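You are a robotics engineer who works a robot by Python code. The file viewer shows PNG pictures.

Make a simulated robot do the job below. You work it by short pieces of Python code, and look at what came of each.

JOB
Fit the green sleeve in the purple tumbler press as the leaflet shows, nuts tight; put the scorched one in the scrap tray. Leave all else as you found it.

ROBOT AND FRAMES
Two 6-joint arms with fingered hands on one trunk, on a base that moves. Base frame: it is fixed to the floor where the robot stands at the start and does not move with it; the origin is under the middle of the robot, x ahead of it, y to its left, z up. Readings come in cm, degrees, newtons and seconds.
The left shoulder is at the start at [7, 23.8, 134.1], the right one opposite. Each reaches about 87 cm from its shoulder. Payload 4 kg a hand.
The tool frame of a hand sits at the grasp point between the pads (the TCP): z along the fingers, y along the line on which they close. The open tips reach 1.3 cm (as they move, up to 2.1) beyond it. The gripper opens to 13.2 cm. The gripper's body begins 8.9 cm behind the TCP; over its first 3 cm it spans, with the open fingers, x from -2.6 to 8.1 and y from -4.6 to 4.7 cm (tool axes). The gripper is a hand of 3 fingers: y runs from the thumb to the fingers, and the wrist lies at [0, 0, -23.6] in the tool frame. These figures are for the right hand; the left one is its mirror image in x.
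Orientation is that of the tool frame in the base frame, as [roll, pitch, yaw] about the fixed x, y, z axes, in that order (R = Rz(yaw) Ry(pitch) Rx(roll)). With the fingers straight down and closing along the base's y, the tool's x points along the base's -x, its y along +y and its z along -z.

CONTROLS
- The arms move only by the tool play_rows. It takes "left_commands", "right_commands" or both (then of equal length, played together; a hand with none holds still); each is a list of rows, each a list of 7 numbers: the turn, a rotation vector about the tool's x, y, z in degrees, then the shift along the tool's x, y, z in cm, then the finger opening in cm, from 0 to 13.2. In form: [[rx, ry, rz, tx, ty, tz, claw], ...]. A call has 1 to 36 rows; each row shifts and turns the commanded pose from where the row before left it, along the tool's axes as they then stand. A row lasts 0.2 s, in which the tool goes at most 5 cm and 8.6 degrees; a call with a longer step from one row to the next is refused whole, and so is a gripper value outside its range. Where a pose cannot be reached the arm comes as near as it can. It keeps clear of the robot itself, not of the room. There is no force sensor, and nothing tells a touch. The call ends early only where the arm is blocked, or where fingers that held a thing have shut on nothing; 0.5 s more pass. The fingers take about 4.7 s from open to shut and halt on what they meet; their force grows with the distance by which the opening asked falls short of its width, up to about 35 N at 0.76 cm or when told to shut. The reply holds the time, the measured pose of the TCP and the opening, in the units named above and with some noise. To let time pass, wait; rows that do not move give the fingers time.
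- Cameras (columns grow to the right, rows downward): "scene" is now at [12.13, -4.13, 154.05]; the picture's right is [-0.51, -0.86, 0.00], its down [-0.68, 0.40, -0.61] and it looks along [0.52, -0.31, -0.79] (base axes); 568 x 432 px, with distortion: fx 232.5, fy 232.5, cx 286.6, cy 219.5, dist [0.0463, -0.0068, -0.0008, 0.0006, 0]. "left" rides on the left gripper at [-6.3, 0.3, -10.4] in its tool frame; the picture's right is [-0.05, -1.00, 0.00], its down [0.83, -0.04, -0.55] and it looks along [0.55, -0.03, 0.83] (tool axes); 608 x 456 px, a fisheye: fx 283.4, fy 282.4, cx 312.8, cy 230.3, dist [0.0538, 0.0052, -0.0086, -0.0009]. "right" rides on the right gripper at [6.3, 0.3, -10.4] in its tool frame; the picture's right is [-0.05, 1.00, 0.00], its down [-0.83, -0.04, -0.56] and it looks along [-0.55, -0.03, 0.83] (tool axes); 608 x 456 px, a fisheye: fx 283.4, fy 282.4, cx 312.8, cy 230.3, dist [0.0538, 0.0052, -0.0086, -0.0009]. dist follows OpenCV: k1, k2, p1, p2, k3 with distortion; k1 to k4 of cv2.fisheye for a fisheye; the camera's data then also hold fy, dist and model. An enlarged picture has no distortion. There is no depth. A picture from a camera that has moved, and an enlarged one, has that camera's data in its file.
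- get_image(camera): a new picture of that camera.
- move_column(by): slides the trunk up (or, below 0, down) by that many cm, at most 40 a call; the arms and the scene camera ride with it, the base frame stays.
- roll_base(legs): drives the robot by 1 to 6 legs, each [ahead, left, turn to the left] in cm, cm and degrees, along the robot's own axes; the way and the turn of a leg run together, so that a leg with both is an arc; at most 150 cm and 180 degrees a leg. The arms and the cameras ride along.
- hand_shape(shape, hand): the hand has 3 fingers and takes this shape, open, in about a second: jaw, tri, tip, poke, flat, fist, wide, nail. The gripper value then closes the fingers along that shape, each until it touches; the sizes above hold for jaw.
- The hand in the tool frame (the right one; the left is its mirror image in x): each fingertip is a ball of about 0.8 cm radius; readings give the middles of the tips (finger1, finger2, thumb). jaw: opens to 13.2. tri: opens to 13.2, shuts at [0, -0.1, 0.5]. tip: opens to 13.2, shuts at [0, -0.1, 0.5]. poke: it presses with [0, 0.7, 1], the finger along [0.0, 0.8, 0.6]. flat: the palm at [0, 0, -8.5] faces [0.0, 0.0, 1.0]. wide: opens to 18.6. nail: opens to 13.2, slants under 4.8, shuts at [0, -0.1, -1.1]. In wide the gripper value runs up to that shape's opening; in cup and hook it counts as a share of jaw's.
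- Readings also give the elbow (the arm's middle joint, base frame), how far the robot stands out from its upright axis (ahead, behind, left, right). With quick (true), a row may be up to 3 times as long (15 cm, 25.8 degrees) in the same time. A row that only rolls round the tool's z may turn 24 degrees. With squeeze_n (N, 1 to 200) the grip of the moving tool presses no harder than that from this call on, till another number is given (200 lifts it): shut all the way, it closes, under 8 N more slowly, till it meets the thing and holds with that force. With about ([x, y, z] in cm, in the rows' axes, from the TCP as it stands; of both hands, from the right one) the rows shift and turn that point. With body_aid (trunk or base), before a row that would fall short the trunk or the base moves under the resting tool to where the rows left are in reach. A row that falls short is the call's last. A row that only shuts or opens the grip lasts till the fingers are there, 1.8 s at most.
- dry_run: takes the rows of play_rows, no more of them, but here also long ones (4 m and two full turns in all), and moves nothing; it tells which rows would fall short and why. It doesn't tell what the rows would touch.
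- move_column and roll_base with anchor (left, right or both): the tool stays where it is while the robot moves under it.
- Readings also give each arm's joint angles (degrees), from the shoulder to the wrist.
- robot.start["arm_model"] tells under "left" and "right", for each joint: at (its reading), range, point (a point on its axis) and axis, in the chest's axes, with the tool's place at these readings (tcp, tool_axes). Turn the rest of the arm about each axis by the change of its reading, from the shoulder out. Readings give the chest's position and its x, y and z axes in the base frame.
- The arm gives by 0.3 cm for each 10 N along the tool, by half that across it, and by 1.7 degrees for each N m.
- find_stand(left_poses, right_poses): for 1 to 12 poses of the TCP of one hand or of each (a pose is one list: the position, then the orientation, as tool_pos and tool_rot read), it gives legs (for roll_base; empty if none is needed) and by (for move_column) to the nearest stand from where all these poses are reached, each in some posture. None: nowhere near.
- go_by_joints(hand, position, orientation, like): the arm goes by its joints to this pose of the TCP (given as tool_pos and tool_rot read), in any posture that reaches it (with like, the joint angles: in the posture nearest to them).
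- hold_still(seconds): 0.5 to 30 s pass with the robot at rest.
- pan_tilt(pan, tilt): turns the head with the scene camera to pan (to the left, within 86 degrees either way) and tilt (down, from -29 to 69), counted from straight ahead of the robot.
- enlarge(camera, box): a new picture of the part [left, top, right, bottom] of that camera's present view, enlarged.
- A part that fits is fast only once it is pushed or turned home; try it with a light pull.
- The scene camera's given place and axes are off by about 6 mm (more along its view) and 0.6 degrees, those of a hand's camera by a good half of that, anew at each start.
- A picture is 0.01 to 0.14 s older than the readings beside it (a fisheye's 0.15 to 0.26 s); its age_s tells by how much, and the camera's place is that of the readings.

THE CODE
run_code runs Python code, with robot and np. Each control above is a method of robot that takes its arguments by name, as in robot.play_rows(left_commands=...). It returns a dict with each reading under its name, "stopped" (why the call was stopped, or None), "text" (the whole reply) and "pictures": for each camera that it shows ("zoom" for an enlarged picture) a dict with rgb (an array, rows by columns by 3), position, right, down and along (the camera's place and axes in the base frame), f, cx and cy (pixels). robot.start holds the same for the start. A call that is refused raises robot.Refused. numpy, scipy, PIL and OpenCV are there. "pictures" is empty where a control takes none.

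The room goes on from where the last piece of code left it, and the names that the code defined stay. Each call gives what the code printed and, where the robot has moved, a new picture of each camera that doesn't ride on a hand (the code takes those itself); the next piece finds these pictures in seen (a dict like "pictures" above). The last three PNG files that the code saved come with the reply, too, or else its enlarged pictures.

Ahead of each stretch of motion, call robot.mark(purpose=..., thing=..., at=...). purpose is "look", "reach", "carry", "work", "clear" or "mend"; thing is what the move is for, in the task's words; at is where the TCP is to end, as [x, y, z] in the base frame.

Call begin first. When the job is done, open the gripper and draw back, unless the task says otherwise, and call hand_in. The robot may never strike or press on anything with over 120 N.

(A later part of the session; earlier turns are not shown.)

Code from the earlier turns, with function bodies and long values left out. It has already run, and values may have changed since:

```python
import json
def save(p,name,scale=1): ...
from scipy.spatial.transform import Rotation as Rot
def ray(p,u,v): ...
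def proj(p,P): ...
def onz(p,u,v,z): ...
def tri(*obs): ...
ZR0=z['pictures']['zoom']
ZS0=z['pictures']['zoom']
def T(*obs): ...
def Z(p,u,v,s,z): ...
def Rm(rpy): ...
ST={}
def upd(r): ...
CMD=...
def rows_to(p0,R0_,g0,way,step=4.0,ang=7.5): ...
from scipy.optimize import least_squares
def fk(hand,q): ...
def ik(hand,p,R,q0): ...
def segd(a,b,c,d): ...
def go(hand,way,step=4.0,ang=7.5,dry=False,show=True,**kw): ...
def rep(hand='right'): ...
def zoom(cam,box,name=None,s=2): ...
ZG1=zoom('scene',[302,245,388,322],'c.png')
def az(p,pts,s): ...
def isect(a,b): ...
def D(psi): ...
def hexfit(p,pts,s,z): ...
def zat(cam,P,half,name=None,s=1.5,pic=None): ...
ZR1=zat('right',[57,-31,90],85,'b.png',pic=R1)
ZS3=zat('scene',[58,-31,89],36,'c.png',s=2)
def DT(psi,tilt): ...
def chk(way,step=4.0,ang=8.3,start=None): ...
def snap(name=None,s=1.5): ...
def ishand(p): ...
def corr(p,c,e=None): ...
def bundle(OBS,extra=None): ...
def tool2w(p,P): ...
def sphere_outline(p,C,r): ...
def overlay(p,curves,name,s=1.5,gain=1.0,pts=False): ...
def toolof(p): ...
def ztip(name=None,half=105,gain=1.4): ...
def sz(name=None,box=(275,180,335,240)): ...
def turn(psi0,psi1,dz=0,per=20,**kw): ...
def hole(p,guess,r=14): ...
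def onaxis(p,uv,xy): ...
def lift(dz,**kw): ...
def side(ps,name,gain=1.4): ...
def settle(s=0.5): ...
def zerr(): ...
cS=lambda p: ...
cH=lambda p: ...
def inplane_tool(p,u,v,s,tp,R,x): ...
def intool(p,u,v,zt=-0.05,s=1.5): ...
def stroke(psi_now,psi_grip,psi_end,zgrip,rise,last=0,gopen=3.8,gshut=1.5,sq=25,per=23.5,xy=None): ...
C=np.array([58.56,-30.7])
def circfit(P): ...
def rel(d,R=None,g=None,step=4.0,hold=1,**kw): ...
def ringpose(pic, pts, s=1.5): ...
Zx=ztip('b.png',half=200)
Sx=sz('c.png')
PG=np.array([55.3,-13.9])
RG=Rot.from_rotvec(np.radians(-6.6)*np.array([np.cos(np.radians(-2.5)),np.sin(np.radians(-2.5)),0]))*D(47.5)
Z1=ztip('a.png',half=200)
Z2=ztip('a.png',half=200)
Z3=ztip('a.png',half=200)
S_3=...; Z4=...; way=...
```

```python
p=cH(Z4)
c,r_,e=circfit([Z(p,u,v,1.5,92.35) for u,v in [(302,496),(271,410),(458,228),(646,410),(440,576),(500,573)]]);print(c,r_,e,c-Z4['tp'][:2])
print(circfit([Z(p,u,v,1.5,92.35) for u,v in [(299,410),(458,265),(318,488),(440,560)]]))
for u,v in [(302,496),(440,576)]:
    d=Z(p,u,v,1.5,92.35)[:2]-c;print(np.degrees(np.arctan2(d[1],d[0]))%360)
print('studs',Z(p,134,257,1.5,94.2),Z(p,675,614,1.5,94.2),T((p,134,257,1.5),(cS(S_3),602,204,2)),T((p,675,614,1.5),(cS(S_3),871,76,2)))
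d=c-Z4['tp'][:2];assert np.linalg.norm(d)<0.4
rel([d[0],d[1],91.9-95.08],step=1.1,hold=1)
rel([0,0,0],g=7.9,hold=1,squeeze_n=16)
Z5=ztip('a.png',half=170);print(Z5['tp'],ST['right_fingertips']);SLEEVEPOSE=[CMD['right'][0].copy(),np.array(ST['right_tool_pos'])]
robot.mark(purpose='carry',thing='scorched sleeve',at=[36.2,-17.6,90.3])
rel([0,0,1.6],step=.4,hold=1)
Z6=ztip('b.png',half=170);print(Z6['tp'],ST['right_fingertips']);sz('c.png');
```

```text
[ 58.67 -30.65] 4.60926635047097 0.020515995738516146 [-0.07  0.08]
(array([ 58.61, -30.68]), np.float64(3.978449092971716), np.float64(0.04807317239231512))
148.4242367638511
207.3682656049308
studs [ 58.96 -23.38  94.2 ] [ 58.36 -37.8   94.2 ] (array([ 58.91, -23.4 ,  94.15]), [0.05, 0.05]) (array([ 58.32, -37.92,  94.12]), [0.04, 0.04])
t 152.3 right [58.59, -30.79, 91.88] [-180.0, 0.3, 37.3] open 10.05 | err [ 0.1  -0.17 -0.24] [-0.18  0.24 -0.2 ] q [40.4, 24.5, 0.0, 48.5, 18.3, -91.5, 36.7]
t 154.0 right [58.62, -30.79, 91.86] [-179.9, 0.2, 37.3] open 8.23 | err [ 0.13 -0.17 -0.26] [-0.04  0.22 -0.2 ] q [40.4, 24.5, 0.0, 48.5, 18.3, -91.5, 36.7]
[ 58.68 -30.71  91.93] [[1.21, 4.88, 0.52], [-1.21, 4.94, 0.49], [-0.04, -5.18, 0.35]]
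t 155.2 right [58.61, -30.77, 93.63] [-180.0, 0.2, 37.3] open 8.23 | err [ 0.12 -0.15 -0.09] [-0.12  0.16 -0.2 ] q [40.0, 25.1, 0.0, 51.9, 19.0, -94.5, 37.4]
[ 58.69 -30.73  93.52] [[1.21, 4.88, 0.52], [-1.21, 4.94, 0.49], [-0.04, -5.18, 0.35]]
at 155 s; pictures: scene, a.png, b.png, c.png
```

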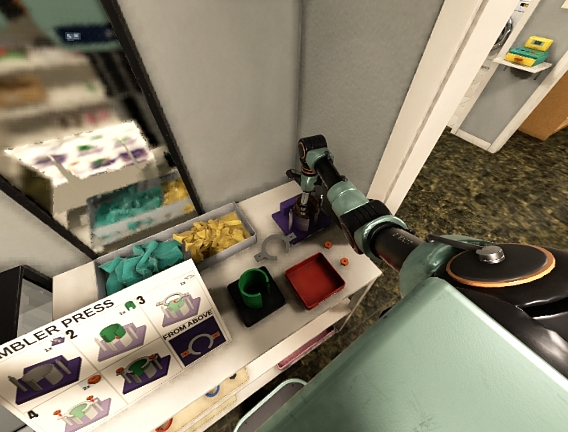

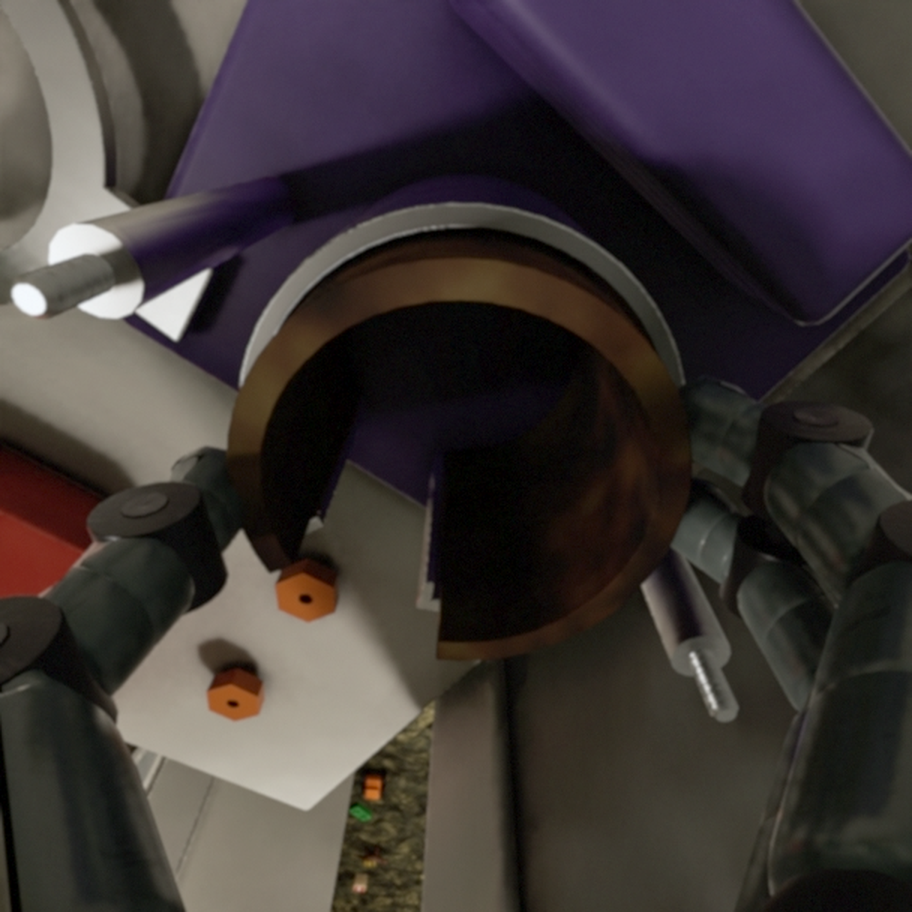

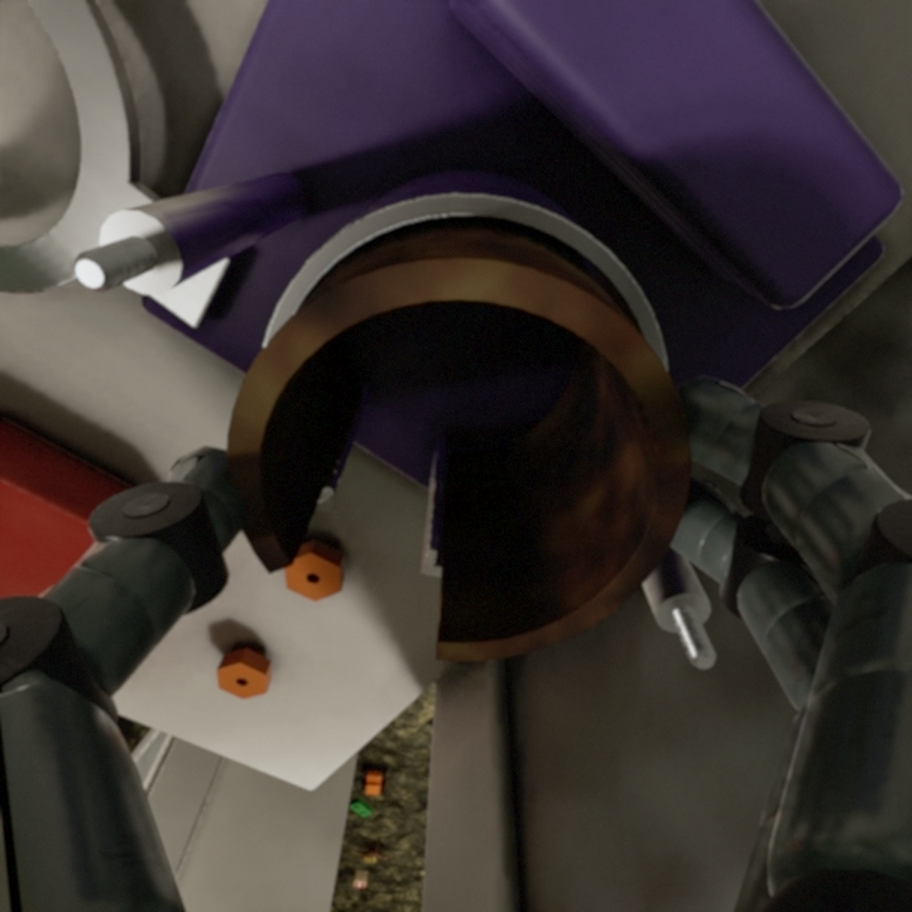

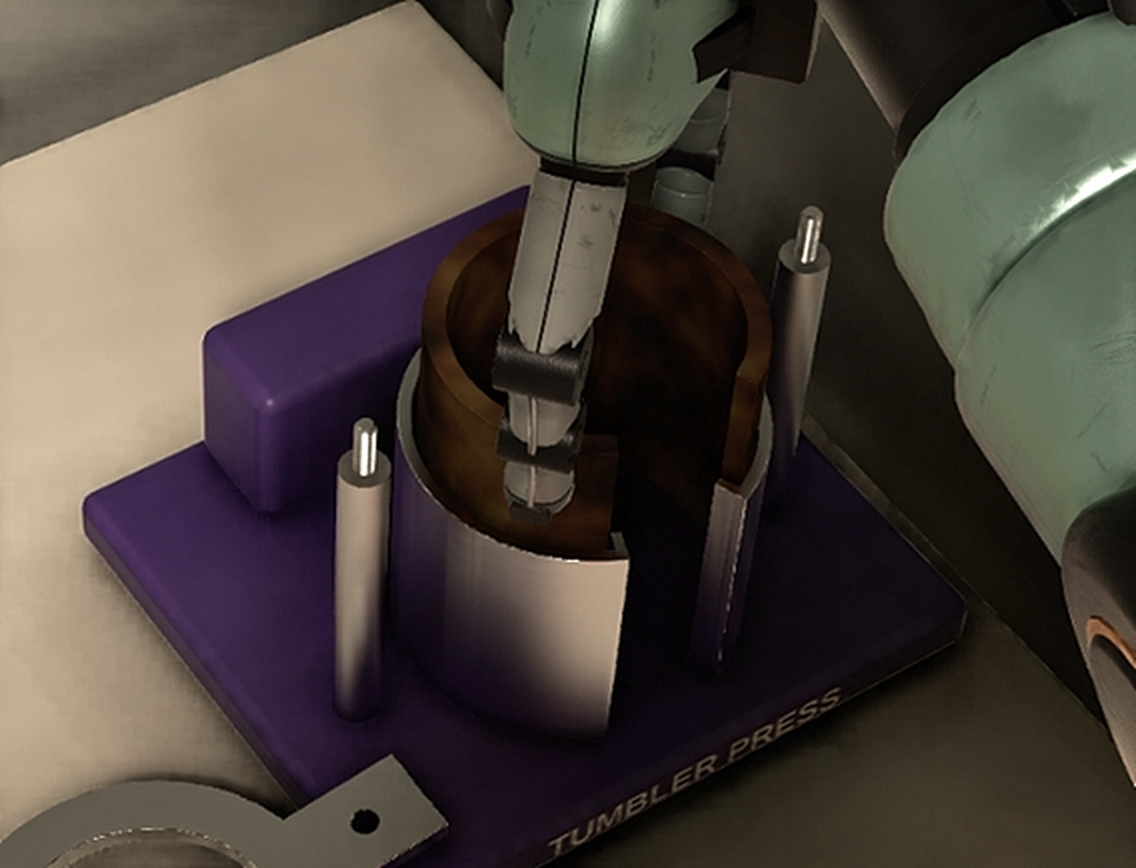

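```python
p=CMD['right'][0].copy();PS_=np.array([36.2,-17.7])
way1=[([p[0],p[1],101.4],None,None,1.4)]
way2=[([49,-29.5,101.4],None,None,2.6),([40,-22,97],D(50),None,3),([*PS_,94.3],D(60),None,2.5),([*PS_,91.2],None,None,1.1),([*PS_,90.3],None,None,.3),([*PS_,90.3],None)]
chk(way1+way2);go('right',way1+way2,dry=True)
go('right',way1)
Z7=ztip('a.png',half=170);S_7=sz()
go('right',way2)
Z8=ztip('b.png',half=170);print(Z8['tp'],ST['right_fingertips']);zat('scene',[*PS_,85],45,'c.png',s=2);
```

```text
25 rows; min [ -10.   25.    0.   54.   19. -111.   38.] max [ 42.  40.   0. 121.  43. -96.  56.] err 0.0
25 rows: every row is in reach
right fingertips at the last pose, as now bent (base frame): [[41.1, -19.1, 89.7], [40.0, -21.2, 89.7], [31.7, -15.1, 89.8]]
t 156.8 right [58.49, -30.73, 101.26] [-180.0, 0.2, 37.3] open 8.23 | err [ 0.   -0.11 -0.14] [-0.12  0.16 -0.2 ] q [41.8, 27.6, 0.0, 62.3, 21.0, -106.4, 39.7]
t 160.7 right [36.23, -17.72, 90.17] [-179.7, 0.3, 60.0] open 8.19 | err [ 0.03 -0.02 -0.13] [-0.11  0.41 -0.  ] q [-9.8, 27.9, 0.0, 115.4, 28.1, -102.9, 41.8]
[ 36.28 -17.76  90.25] [[1.21, 4.88, 0.52], [-1.21, 4.94, 0.49], [-0.04, -5.18, 0.35]]
at 161 s; pictures: scene, a.png, b.png, c.png
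```

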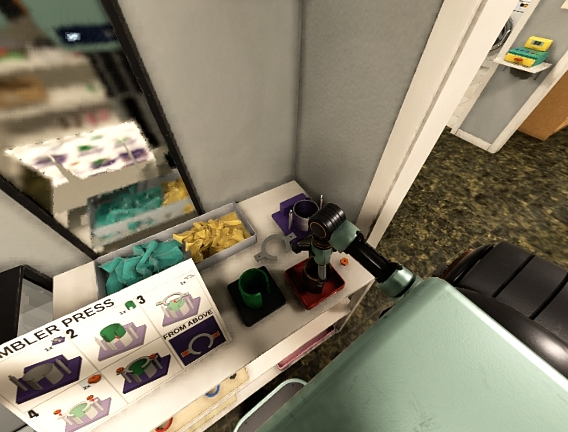

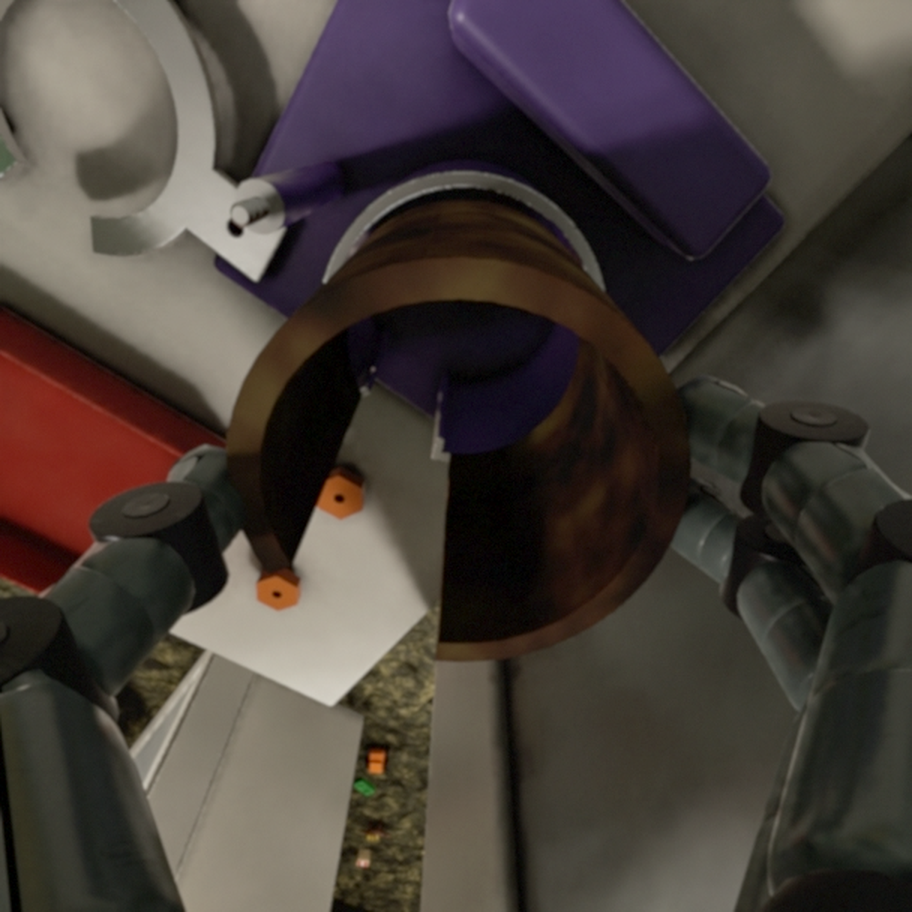

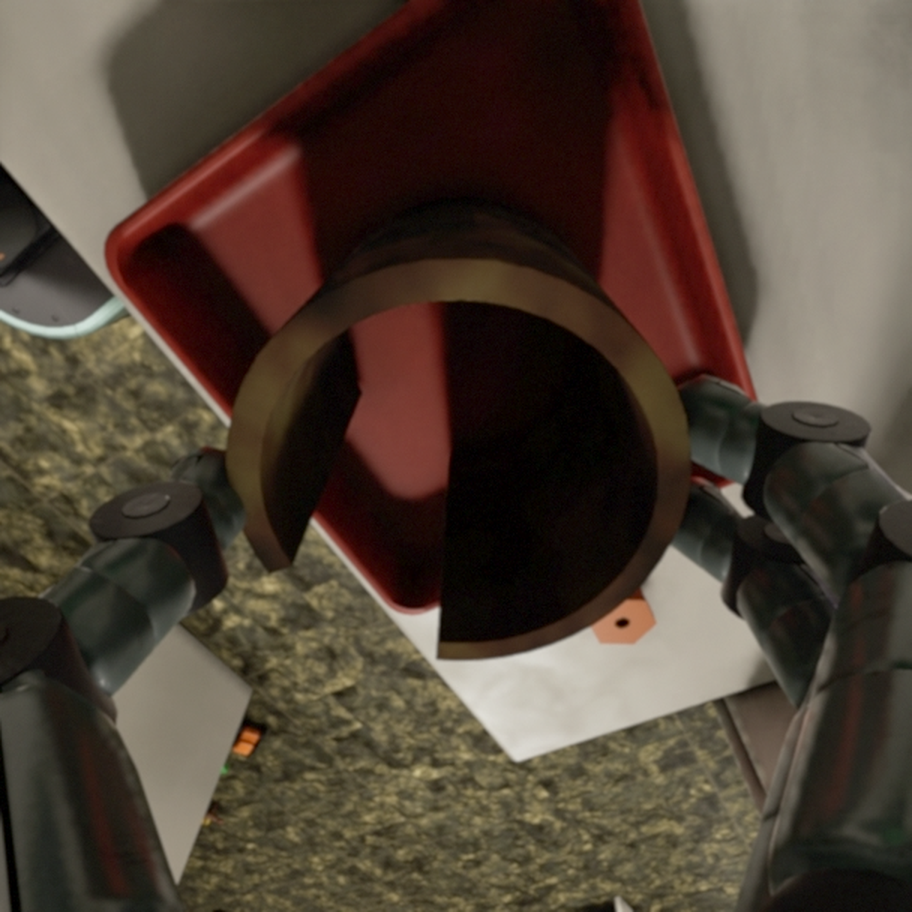

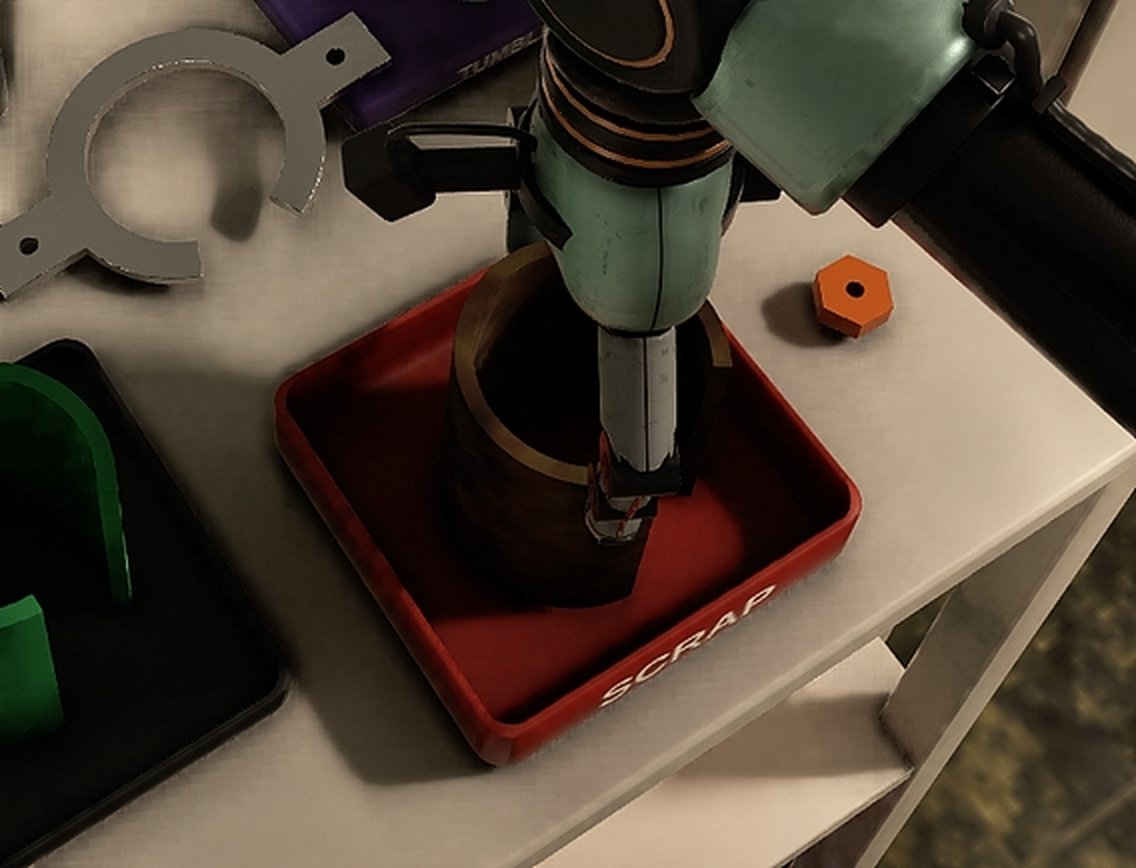

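```python
p=cS(ZG1)
G,r_,e=circfit([Z(p,u,v,2,90.56) for u,v in [(556,446),(745,456),(447,272),(818,320),(620,126)]]);print(G,r_,e)
aa=[]
for u,v in [(556,446),(745,456)]:
    d=Z(p,u,v,2,90.56)[:2]-G;aa.append(np.degrees(np.arctan2(d[1],d[0]))%360)
print(aa);psiG=np.mean(aa)-177.9+37.5;print(psiG)
way=[([*PS_,90.2],None,10.2),([*PS_,90.2],None),([*PS_,93.3],None,None,1.6),([*G,93.2],D(psiG),10.3,3),([*G,93.2],None),([*G,93.2],None)]
chk(way);go('right',way,dry=True)
robot.mark(purpose='clear',thing='scorched sleeve',at=[*PS_,93.2])
go('right',[([*PS_,90.18],None),([*PS_,90.18],None,10.2)])
assert ST['right_opening']>9.7
robot.mark(purpose='reach',thing='green sleeve',at=[*G,90.1])
go('right',way[2:])
Z9=ztip('a.png',half=170);print(Z9['tp'],ST['right_fingertips']);S_9=sz('b.png')
```

```text
[43.63  1.31] 4.625218351113472 0.026071489217138755
[np.float64(177.88985121212602), np.float64(236.97892471997216)]
67.03438796604908
13 rows; min [ -10.  -20.    0.  105.  -21. -115.   17.] max [   6.   31.    0.  119.   32. -102.   45.] err 0.0
13 rows: right hand would fall short: row 10, 11 (row 10: the arm would meet the robot's body; short by 2.4 cm and 1.0 degrees; no clear posture reaches the last pose from here; it does with the base 7.1 cm ahead and 7.1 to the left; it does with the tool turned by [14.0, -6.0, 0.0] degrees about the base axes; with body_aid the robot looks for a place from which the rows are in reach)
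right fingertips at the last pose, as now bent (base frame): [[48.7, 0.5, 92.6], [47.8, -1.7, 92.6], [38.9, 3.4, 92.8]]
t 162.2 right [36.17, -17.69, 90.07] [-179.7, 0.2, 60.0] open 10.07 | err [-0.03  0.01 -0.11] [-0.02  0.36 -0.  ] q [-10.0, 27.7, 0.0, 115.2, 27.9, -102.6, 41.6]
t 164.4 right [41.51, -3.73, 93.01] [179.9, 0.0, 65.3] open 10.11 | err [-2.12 -5.04 -0.19] [-0.04 -0.09 -1.73] q [2.3, -9.9, 0.0, 112.0, -10.8, -113.7, 20.7]
[41.54 -3.78 93.  ] [[1.25, 5.86, 0.5], [-1.22, 5.89, 0.52], [0.01, -6.13, 0.4]]
at 164 s; pictures: scene, a.png, b.png
```

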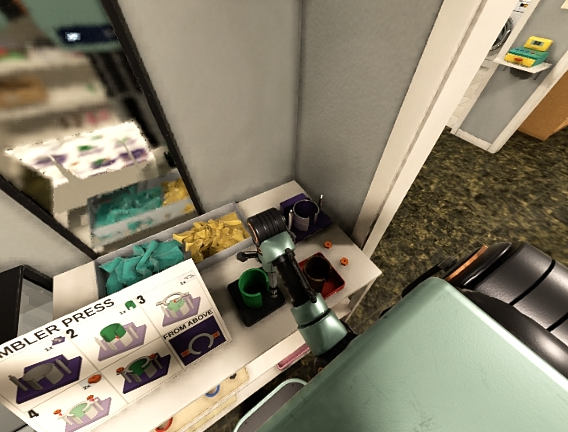

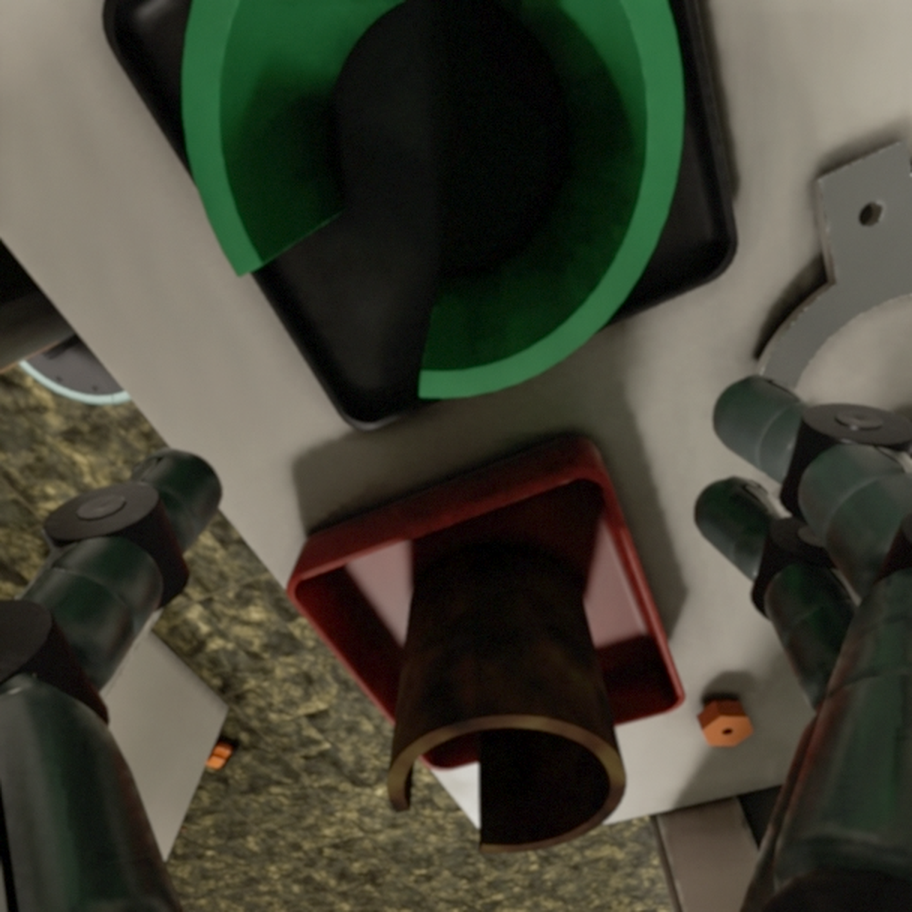

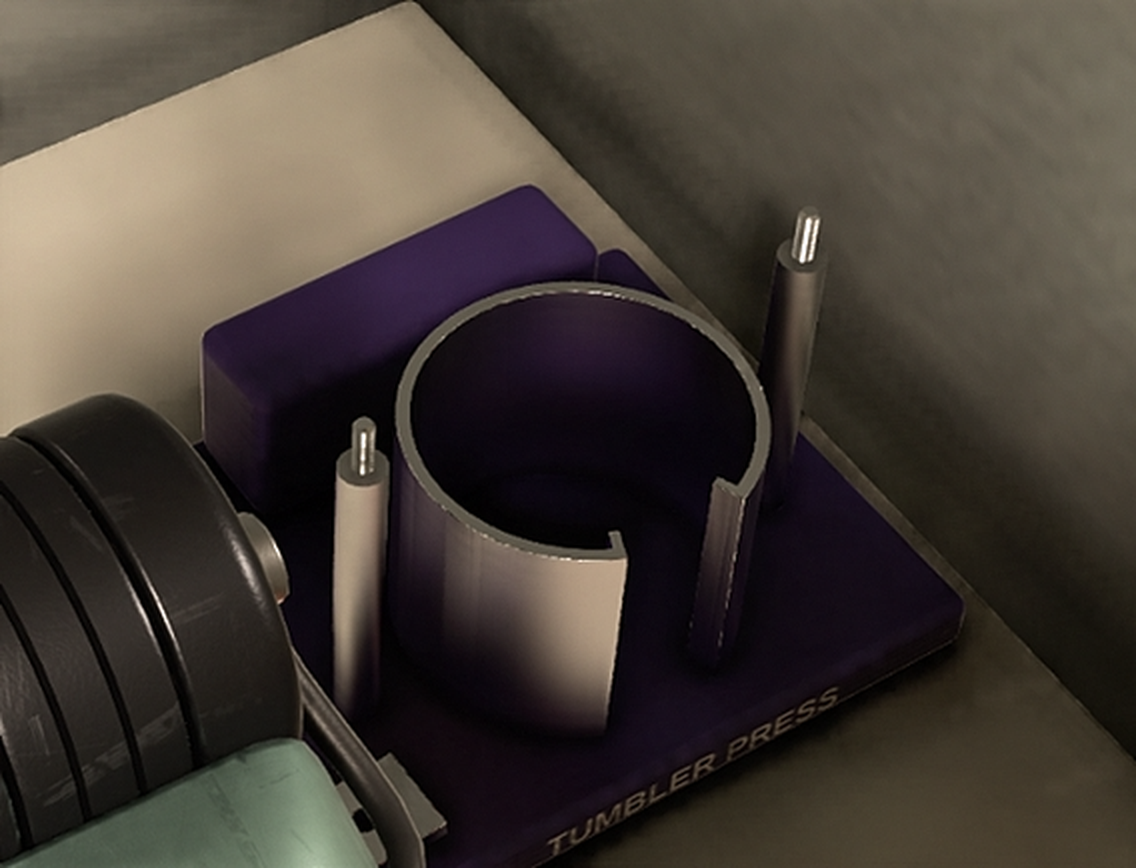

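```python
r=upd(robot.roll_base(legs=[[0,6,0]]));print(r['text'])
print(robot.dry_run(right_commands=[[0,0,0,0,0,0,10.3]])['text'])
CMD['right']=[np.array(ST['right_tool_pos'],float),D(ST['right_tool_rot'][2]),10.3]
print(Rm(ST['right_tool_rot']).apply(ST['right_fingertips'])+ST['right_tool_pos'])
Z10=ztip('a.png',half=170);print(Z10['tp'])
p=cH(Z9);print(circfit([Z(p,u,v,1.5,90.56) for u,v in [(239,276),(183,90),(684,110),(419,397),(600,331)]]))
```

```text
t: 166.0
left_tool_pos: [61.18, 83.0, 119.92]
left_tool_rot: [176.8, 15.7, -164.6]
left_opening: 13.2
left_shape: jaw
left_fingertips: [[-1.23, 7.4, 0.51], [1.15, 7.46, 0.49], [0.02, -7.54, 0.47]]
left_joint angles: [61.2, 40.5, 0.0, 56.2, 20.9, -105.3, 80.5]
left_elbow: [29.75, 66.55, 129.05]
right_tool_pos: [41.5, 2.46, 93.14]
right_tool_rot: [179.9, 0.0, 65.3]
right_opening: 10.11
right_shape: jaw
right_fingertips: [[1.25, 5.86, 0.5], [-1.22, 5.89, 0.52], [0.01, -6.13, 0.4]]
right_joint angles: [2.3, -9.9, 0.0, 112.0, -10.7, -113.7, 20.8]
right_elbow: [11.15, 3.48, 106.72]
trunk travel left (down, up): [-82.6, 11.4]
robot x, y, heading: [-0.02, 21.91, -0.0]
stands out: [66.4, 23.5, 69.6, 29.7]
chest position: [0.41, 22.3, 138.01]
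chest axes: [[1.0, 0.0001, -0.0027], [-0.0002, 1.0, -0.0031], [0.0027, 0.0031, 1.0]]
head pan, tilt: [-35.0, 49.9]
every row is in reach
right fingertips at the last pose, as now bent (base frame): [[47.4, 0.8, 92.5], [46.4, -1.3, 92.5], [36.0, 4.8, 92.6]]
[[47.35  1.15 92.65]
 [46.34 -1.11 92.63]
 [35.94  5.03 92.73]]
[41.6   2.45 92.94]
(array([43.73,  1.5 ]), np.float64(4.6545155424743925), np.float64(0.028681624546715412))
at 166 s; pictures: scene, a.png
```

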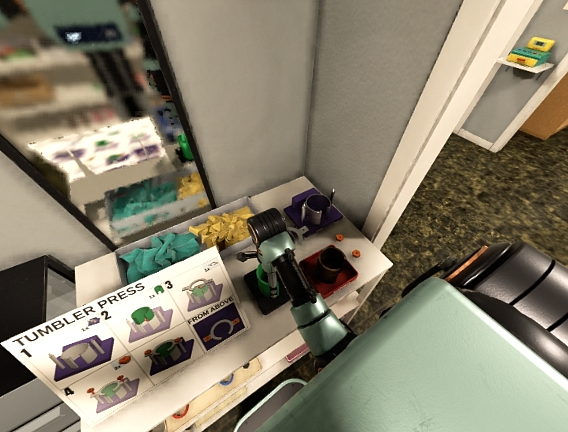

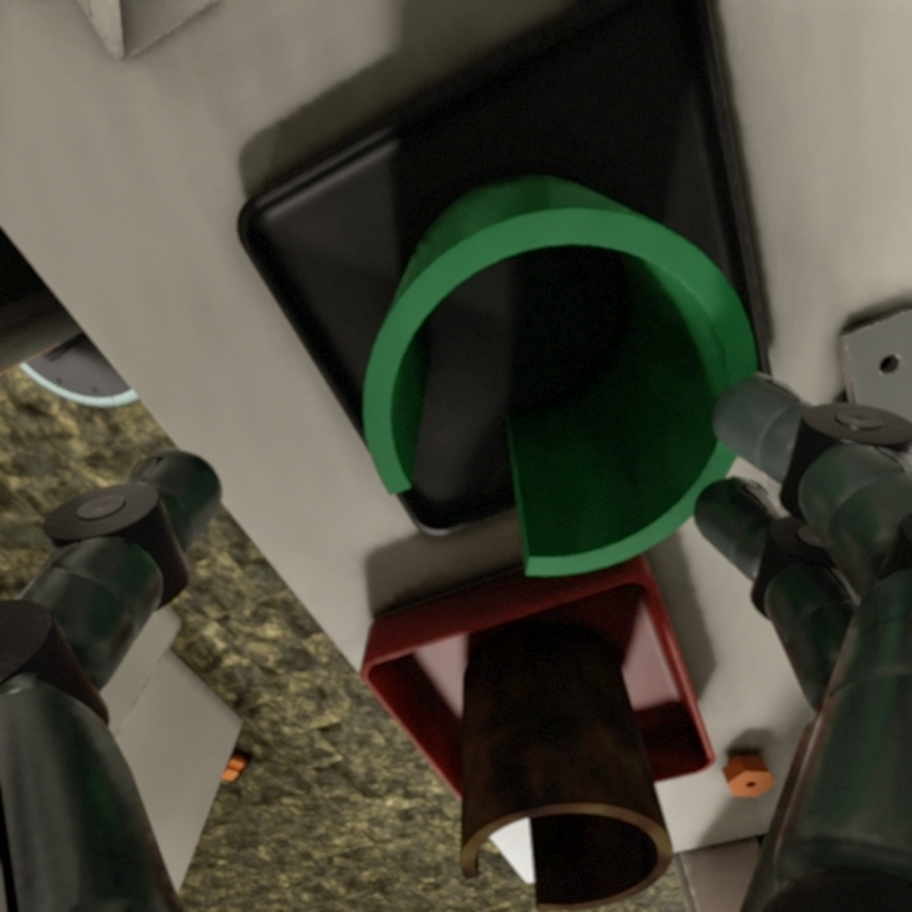

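```python
import re
def cmdpos():
    t=robot.dry_run(right_commands=[[0,0,0,0,0,0,float(CMD['right'][2])]])['text']
    F=np.array(json.loads(t[t.index('[['):t.rindex(']]')+2]));return (F-CMD['right'][1].apply(ST['right_fingertips'])).mean(0)
def sync():
    p=cmdpos();print('sync',p-CMD['right'][0]);CMD['right'][0]=p
def ok(way,**kw):
    rows=rows_to(*CMD['right'],way,kw.get('step',4.0),kw.get('ang',8.3));t=robot.dry_run(right_commands=rows[:36])['text'];assert 'every row is in reach' in t,t
sync()
G=np.array([43.68,1.4])
way=[([*G,92.8],D(67),None,1.3),([*G,90.12],None,None,.9),([*G,90.12],None),([*G,90.12],None),([*G,90.12],None)]
ok(way);go('right',way)
Z11=ztip('a.png',half=170);print(Z11['tp'],ST['right_fingertips'])
```

```text
sync [ 0.06 -0.26 -0.13]
t 167.7 right [43.88, 1.44, 90.07] [-180.0, 0.1, 66.8] open 10.11 | err [ 0.2   0.04 -0.05] [-0.09  0.04 -0.2 ] q [4.8, -6.8, 0.0, 103.9, -7.2, -108.6, 21.5]
[43.67  1.34 90.21] [[1.25, 5.86, 0.5], [-1.22, 5.89, 0.52], [0.01, -6.13, 0.4]]
at 168 s; pictures: scene, a.png
```

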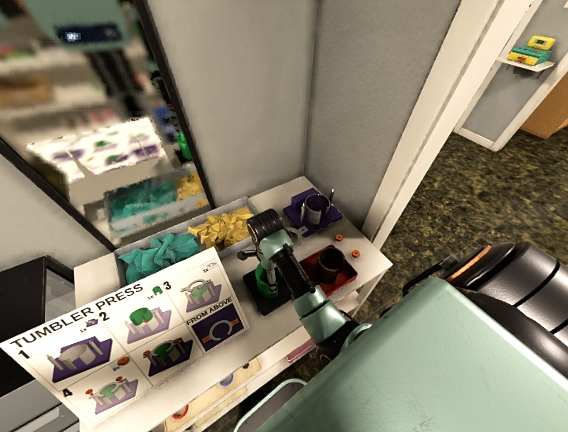

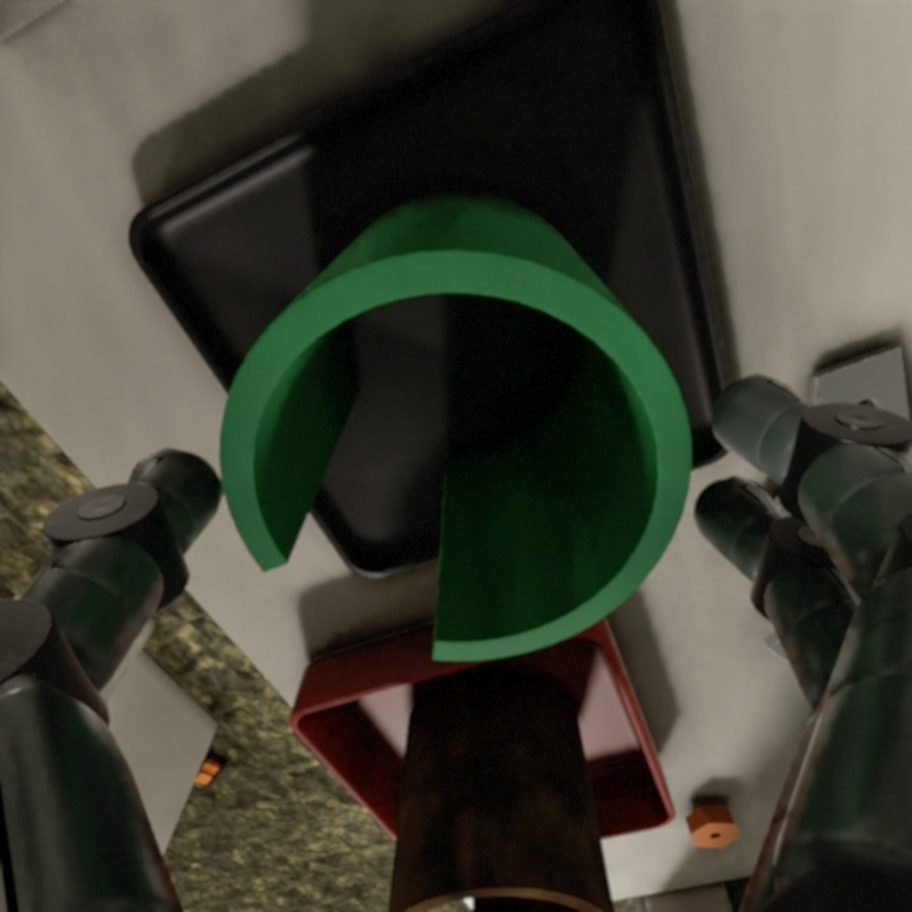

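```python
rel([0,0,0],g=7.9,hold=1,squeeze_n=16)
print(ST['right_fingertips'])
assert 8.0<ST['right_opening']<8.7
robot.mark(purpose='carry',thing='green sleeve',at=[*C,91.8])
way=[([*G,91],None,None,.45),([G[0]+.5,G[1]-.3,93.5],None,None,1.3)];ok(way);go('right',way)
Z12=ztip('a.png',half=170)
assert 8.0<ST['right_opening']<8.7
r=upd(robot.roll_base(legs=[[0,-6.5,0]]));print(ST['robot x, y, heading'],ST['stopped'],ST['right_tool_rot'])
sync();rep()
way=[([48.5,-12,96],D(58),None,2.6),([48.5,-22,99.3],D(47),None,2.7),([50,-27.5,101.6],D(41),None,2.2),([58.62,-30.68,101.4],D(37.5),None,1.9)]
chk(way);go('right',way,dry=True)
```

```text
t 169.2 right [43.74, 1.37, 90.07] [-180.0, 0.1, 66.8] open 8.28 | err [ 0.06 -0.03 -0.05] [-0.09  0.04 -0.2 ] q [4.7, -6.8, 0.0, 104.0, -7.1, -108.5, 21.5]
[[1.16, 4.95, 0.44], [-1.15, 4.87, 0.52], [0.06, -5.31, 0.39]]
t 170.4 right [44.33, 1.16, 93.47] [179.9, 0.1, 66.8] open 8.21 | err [ 0.15  0.06 -0.03] [-0.13 -0.05 -0.2 ] q [7.4, -6.7, 0.0, 107.3, -7.3, -114.4, 21.0]
[0.1, 15.29, 0.0] None [-179.9, 0.0, 66.8]
sync [ 0.09 -6.37 -0.02]
t 172.0 right [44.33, -5.37, 93.49] [-179.9, 0.0, 66.8] open 8.21 | err [ 0.06 -0.1   0.01] [ 0.04  0.09 -0.2 ] q [7.3, -6.7, 0.0, 107.2, -7.3, -114.4, 21.0]
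16 rows; min [  10.   -3.    0.   61.   -3. -115.   25.] max [  43.   34.    0.  105.   34. -106.   50.] err 0.58
16 rows: right hand would fall short: row 2, 5 (row 2: joint 5 at its end (1 is at the shoulder); short by 1.1 cm and 1.0 degrees; another posture of the arm reaches the last pose; with body_aid the robot looks for a place from which the rows are in reach)
right fingertips at the last pose, as now bent (base frame): [[62.5, -33.9, 100.9], [60.6, -35.3, 100.9], [55.3, -26.5, 101.0]]
at 172 s; pictures: scene, a.png
```

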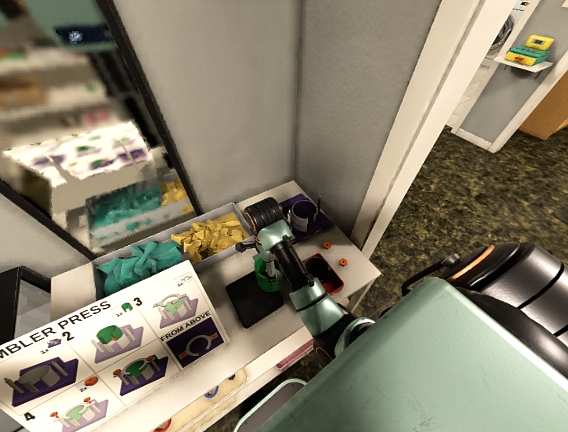

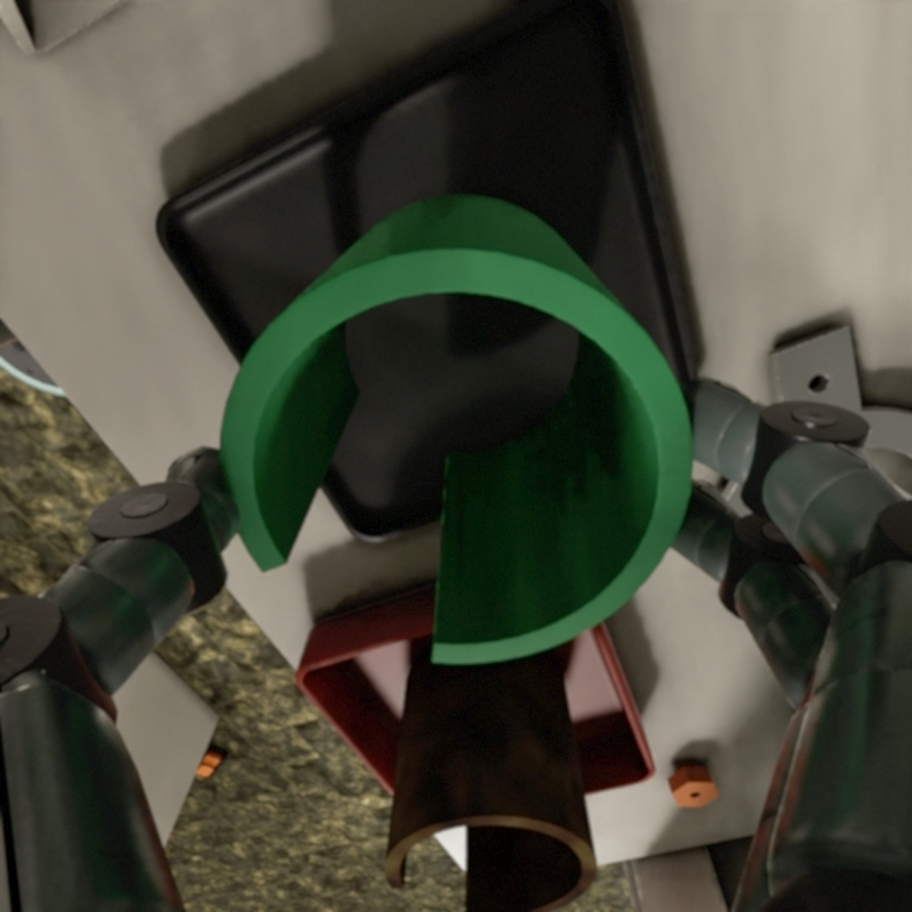

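```python
way=[([49,-12,94.3],D(58),None,2.8),([49,-22,98],D(47),None,2.7),([49.5,-28,101.4],D(41),None,2.2),([58.6,-30.68,101.4],D(37.5),None,1.9),([58.6,-30.68,100.8],None,None,.3),([58.6,-30.68,100.8],None),([58.6,-30.68,100.8],None),([58.6,-30.68,100.8],None)]
chk(way);ok(way);go('right',way,ang=8.3)
Z13=ztip('a.png',half=170);print(Z13['tp'],Z7['tp']);S_13=sz('b.png')
Z13b=zoom('right',[220,90,400,250]);overlay(Z13b,[],'c.png',gain=1.6)
```

```text
21 rows; min [  11.   -1.    0.   60.   -1. -114.   26.] max [  43.   35.    0.  104.   36. -105.   50.] err 0.0
t 176.5 right [58.42, -30.66, 100.8] [179.9, 0.0, 37.4] open 8.18 | err [-0.18  0.02  0.  ] [-0.08 -0.06 -0.1 ] q [40.7, 27.3, 0.0, 63.2, 21.1, -105.9, 40.2]
[ 58.51 -30.63 100.61] [ 58.7  -30.65 101.28]
at 176 s; pictures: scene, a.png, b.png, c.png
```

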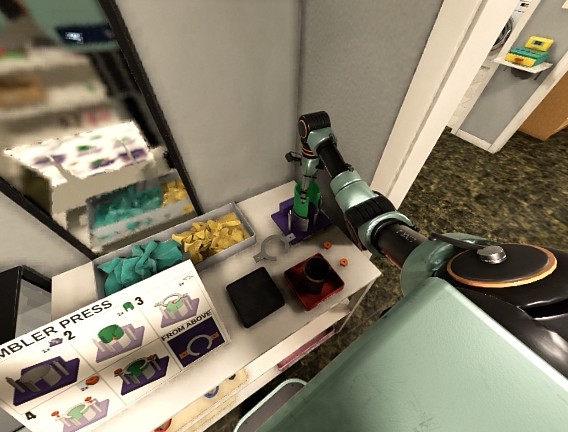

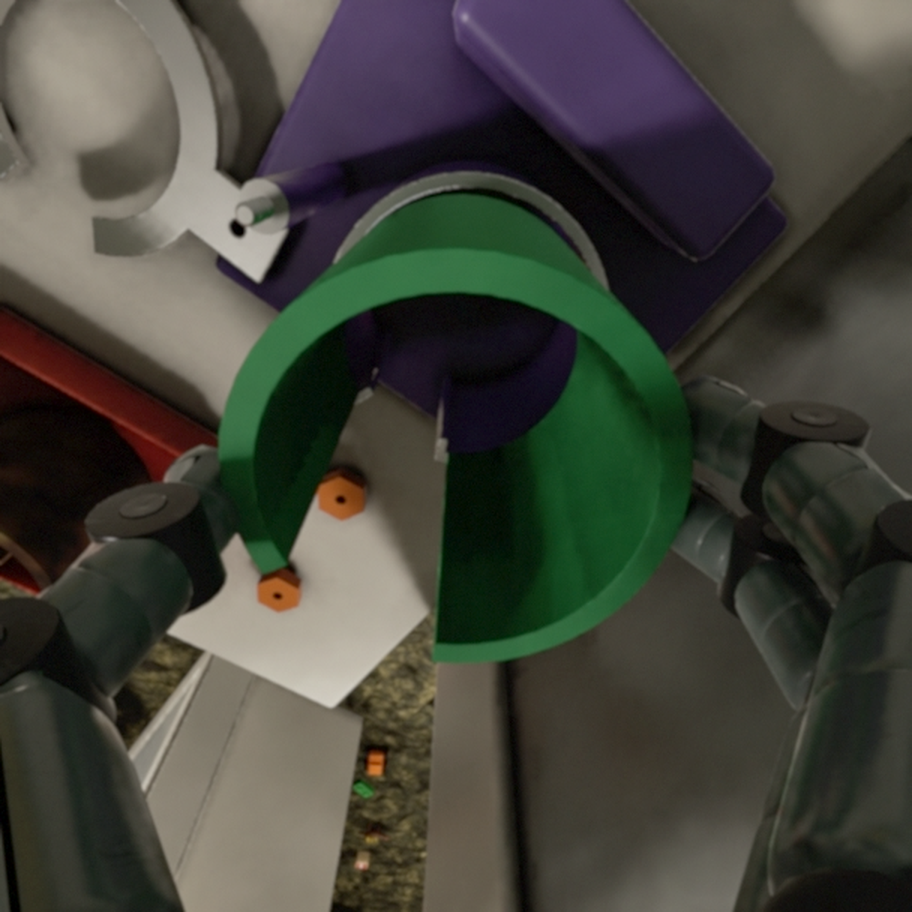

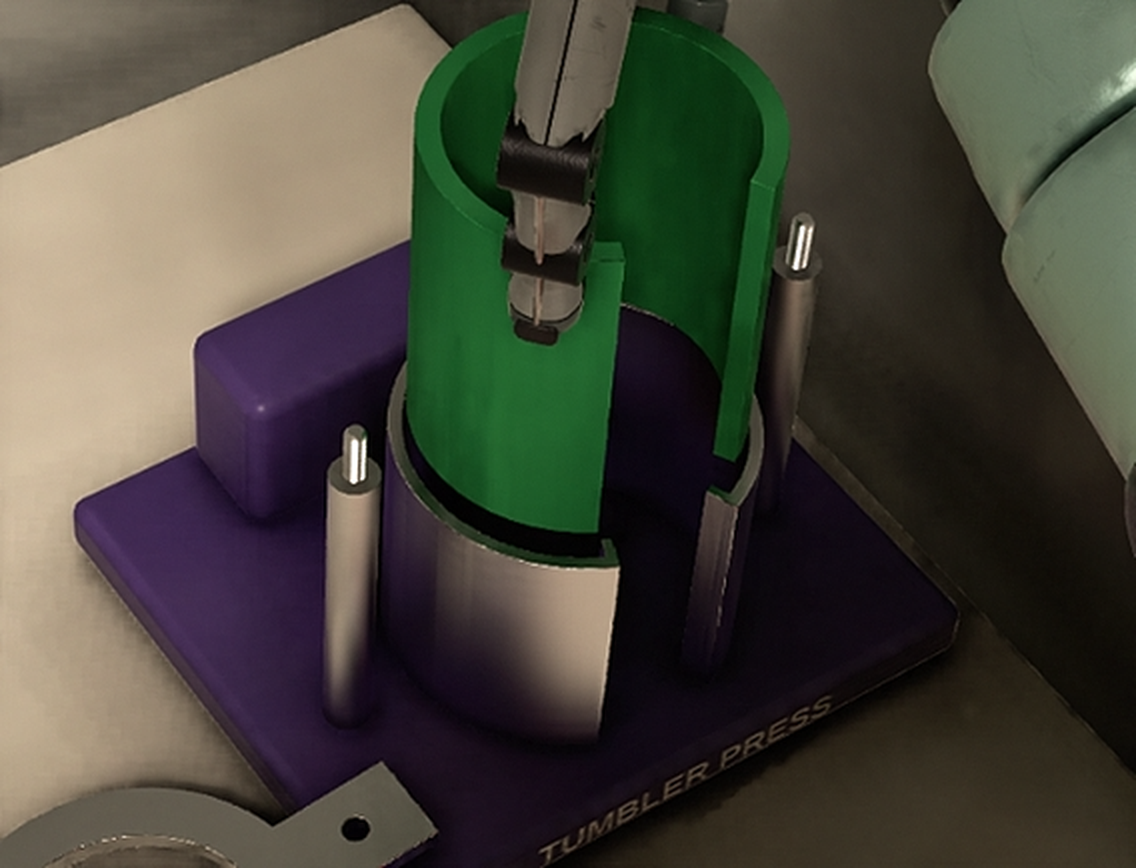

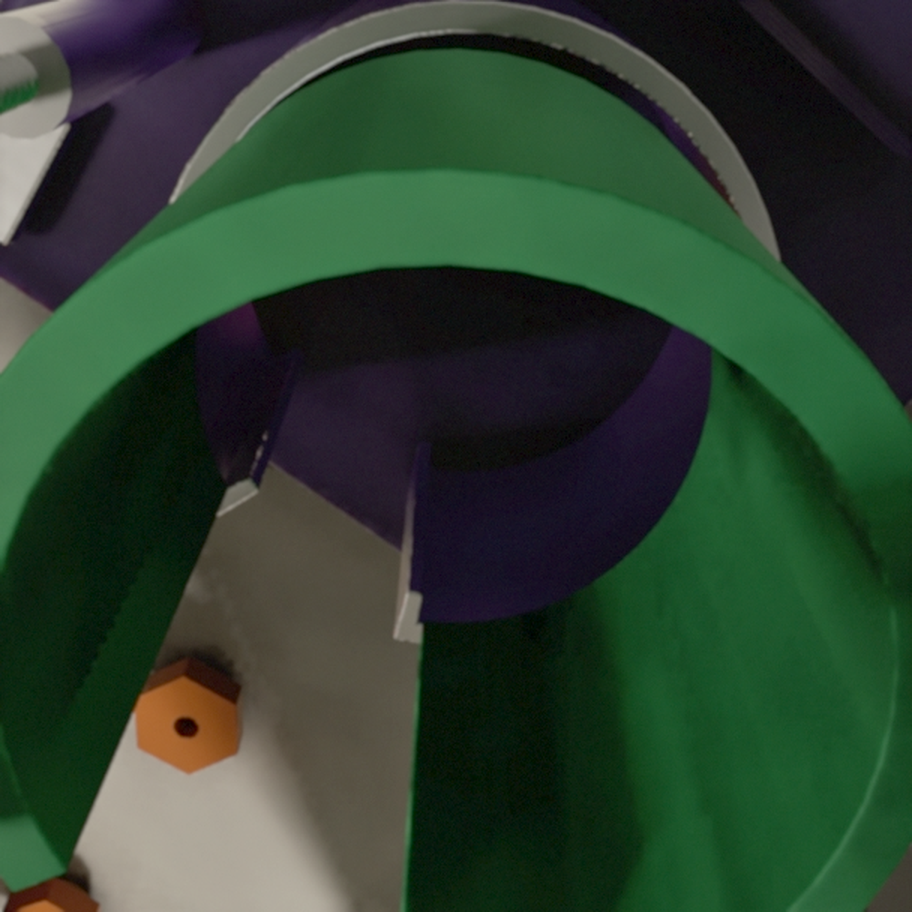

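```python
def cfit(p,s,z,groups):
    Ps=[np.array([onz(p,(u+.5)/s-.5,(v+.5)/s-.5,z)[:2] for u,v in g]) for g in groups]
    f=lambda x:np.concatenate([np.linalg.norm(P-x[:2],axis=1)-x[2+i] for i,P in enumerate(Ps)])
    r=least_squares(f,[*C]+[4.6]*len(Ps));return r.x,np.abs(r.fun).max().round(2)
h=cH(Z13b);s_=cS(S_13)
sh,e=cfit(h,1.5,90.2,[[(169,203),(230,110),(330,30),(465,0),(600,28),(700,110),(780,258),(217,516),(395,638)],[(240,138),(330,66),(465,34),(600,67),(690,145),(742,225)]]);print(sh,e)
ss,e=cfit(s_,2,90.2,[[(387,420),(430,513),(500,553),(617,567),(736,506),(763,430)]]);print(ss,e)
for z in (90.7,90.9,91.1):
    a,e=cfit(h,1.5,z,[[(300,92),(370,60),(465,48),(560,63),(640,110)],[(197,370),(226,484),(421,621),(500,618),(600,577),(680,488),(711,380)]])
    b,e2=cfit(s_,2,z,[[(406,410),(440,478),(500,516),(598,534),(735,461)],[(622,305),(680,331),(721,380),(716,455)]])
    print(z,'hand',a[:2]-sh[:2],a[2:],e,'scene',b[:2]-ss[:2],b[2:],e2)
    an=lambda u,v,zz,c:np.degrees(np.arctan2(*(Z(h,u,v,1.5,zz)[:2]-c[:2])[::-1]))%360
    print('  sleeve ends',an(226,484,z,a),an(421,621,z,a),'lips',an(250,479,90.2,sh),an(421,594,90.2,sh))
```

```text
[ 58.67 -30.6    5.07   4.67] 0.06
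[ 58.59 -30.67   5.1 ] 0.03
90.7 hand [-0.35 -0.01] [4.83 4.07] 0.05 scene [ 0.19 -0.18] [4.61 4.07] 0.05
  sleeve ends 146.6774199346746 206.189715483048 lips 152.40891513638076 203.46766021609255
90.9 hand [-0.3   0.02] [4.78 4.03] 0.05 scene [ 0.06 -0.05] [4.59 4.06] 0.05
  sleeve ends 146.55370090613687 206.21331354050176 lips 152.40891513638076 203.46766021609255
91.1 hand [-0.24  0.06] [4.74 3.99] 0.05 scene [-0.08  0.07] [4.58 4.05] 0.05
  sleeve ends 146.54690206935734 206.2373845638401 lips 152.40891513638076 203.46766021609255
at 176 s; pictures: none, as the robot has not moved
```

```python
rel([0.17,-0.12,-0.55],R=D(38.2),step=.3,hold=3)
S_14=sz('b.png');Z14=zoom('right',[220,90,400,250]);overlay(Z14,[],'c.png',gain=1.6)
```

```text
t 177.5 right [58.67, -30.81, 100.07] [179.9, 0.1, 37.8] open 8.18 | err [-0.1  -0.01 -0.18] [-0.14  0.02 -0.4 ] q [41.1, 27.0, 0.0, 61.5, 20.7, -104.8, 39.2]
at 178 s; pictures: scene, b.png, c.png
```

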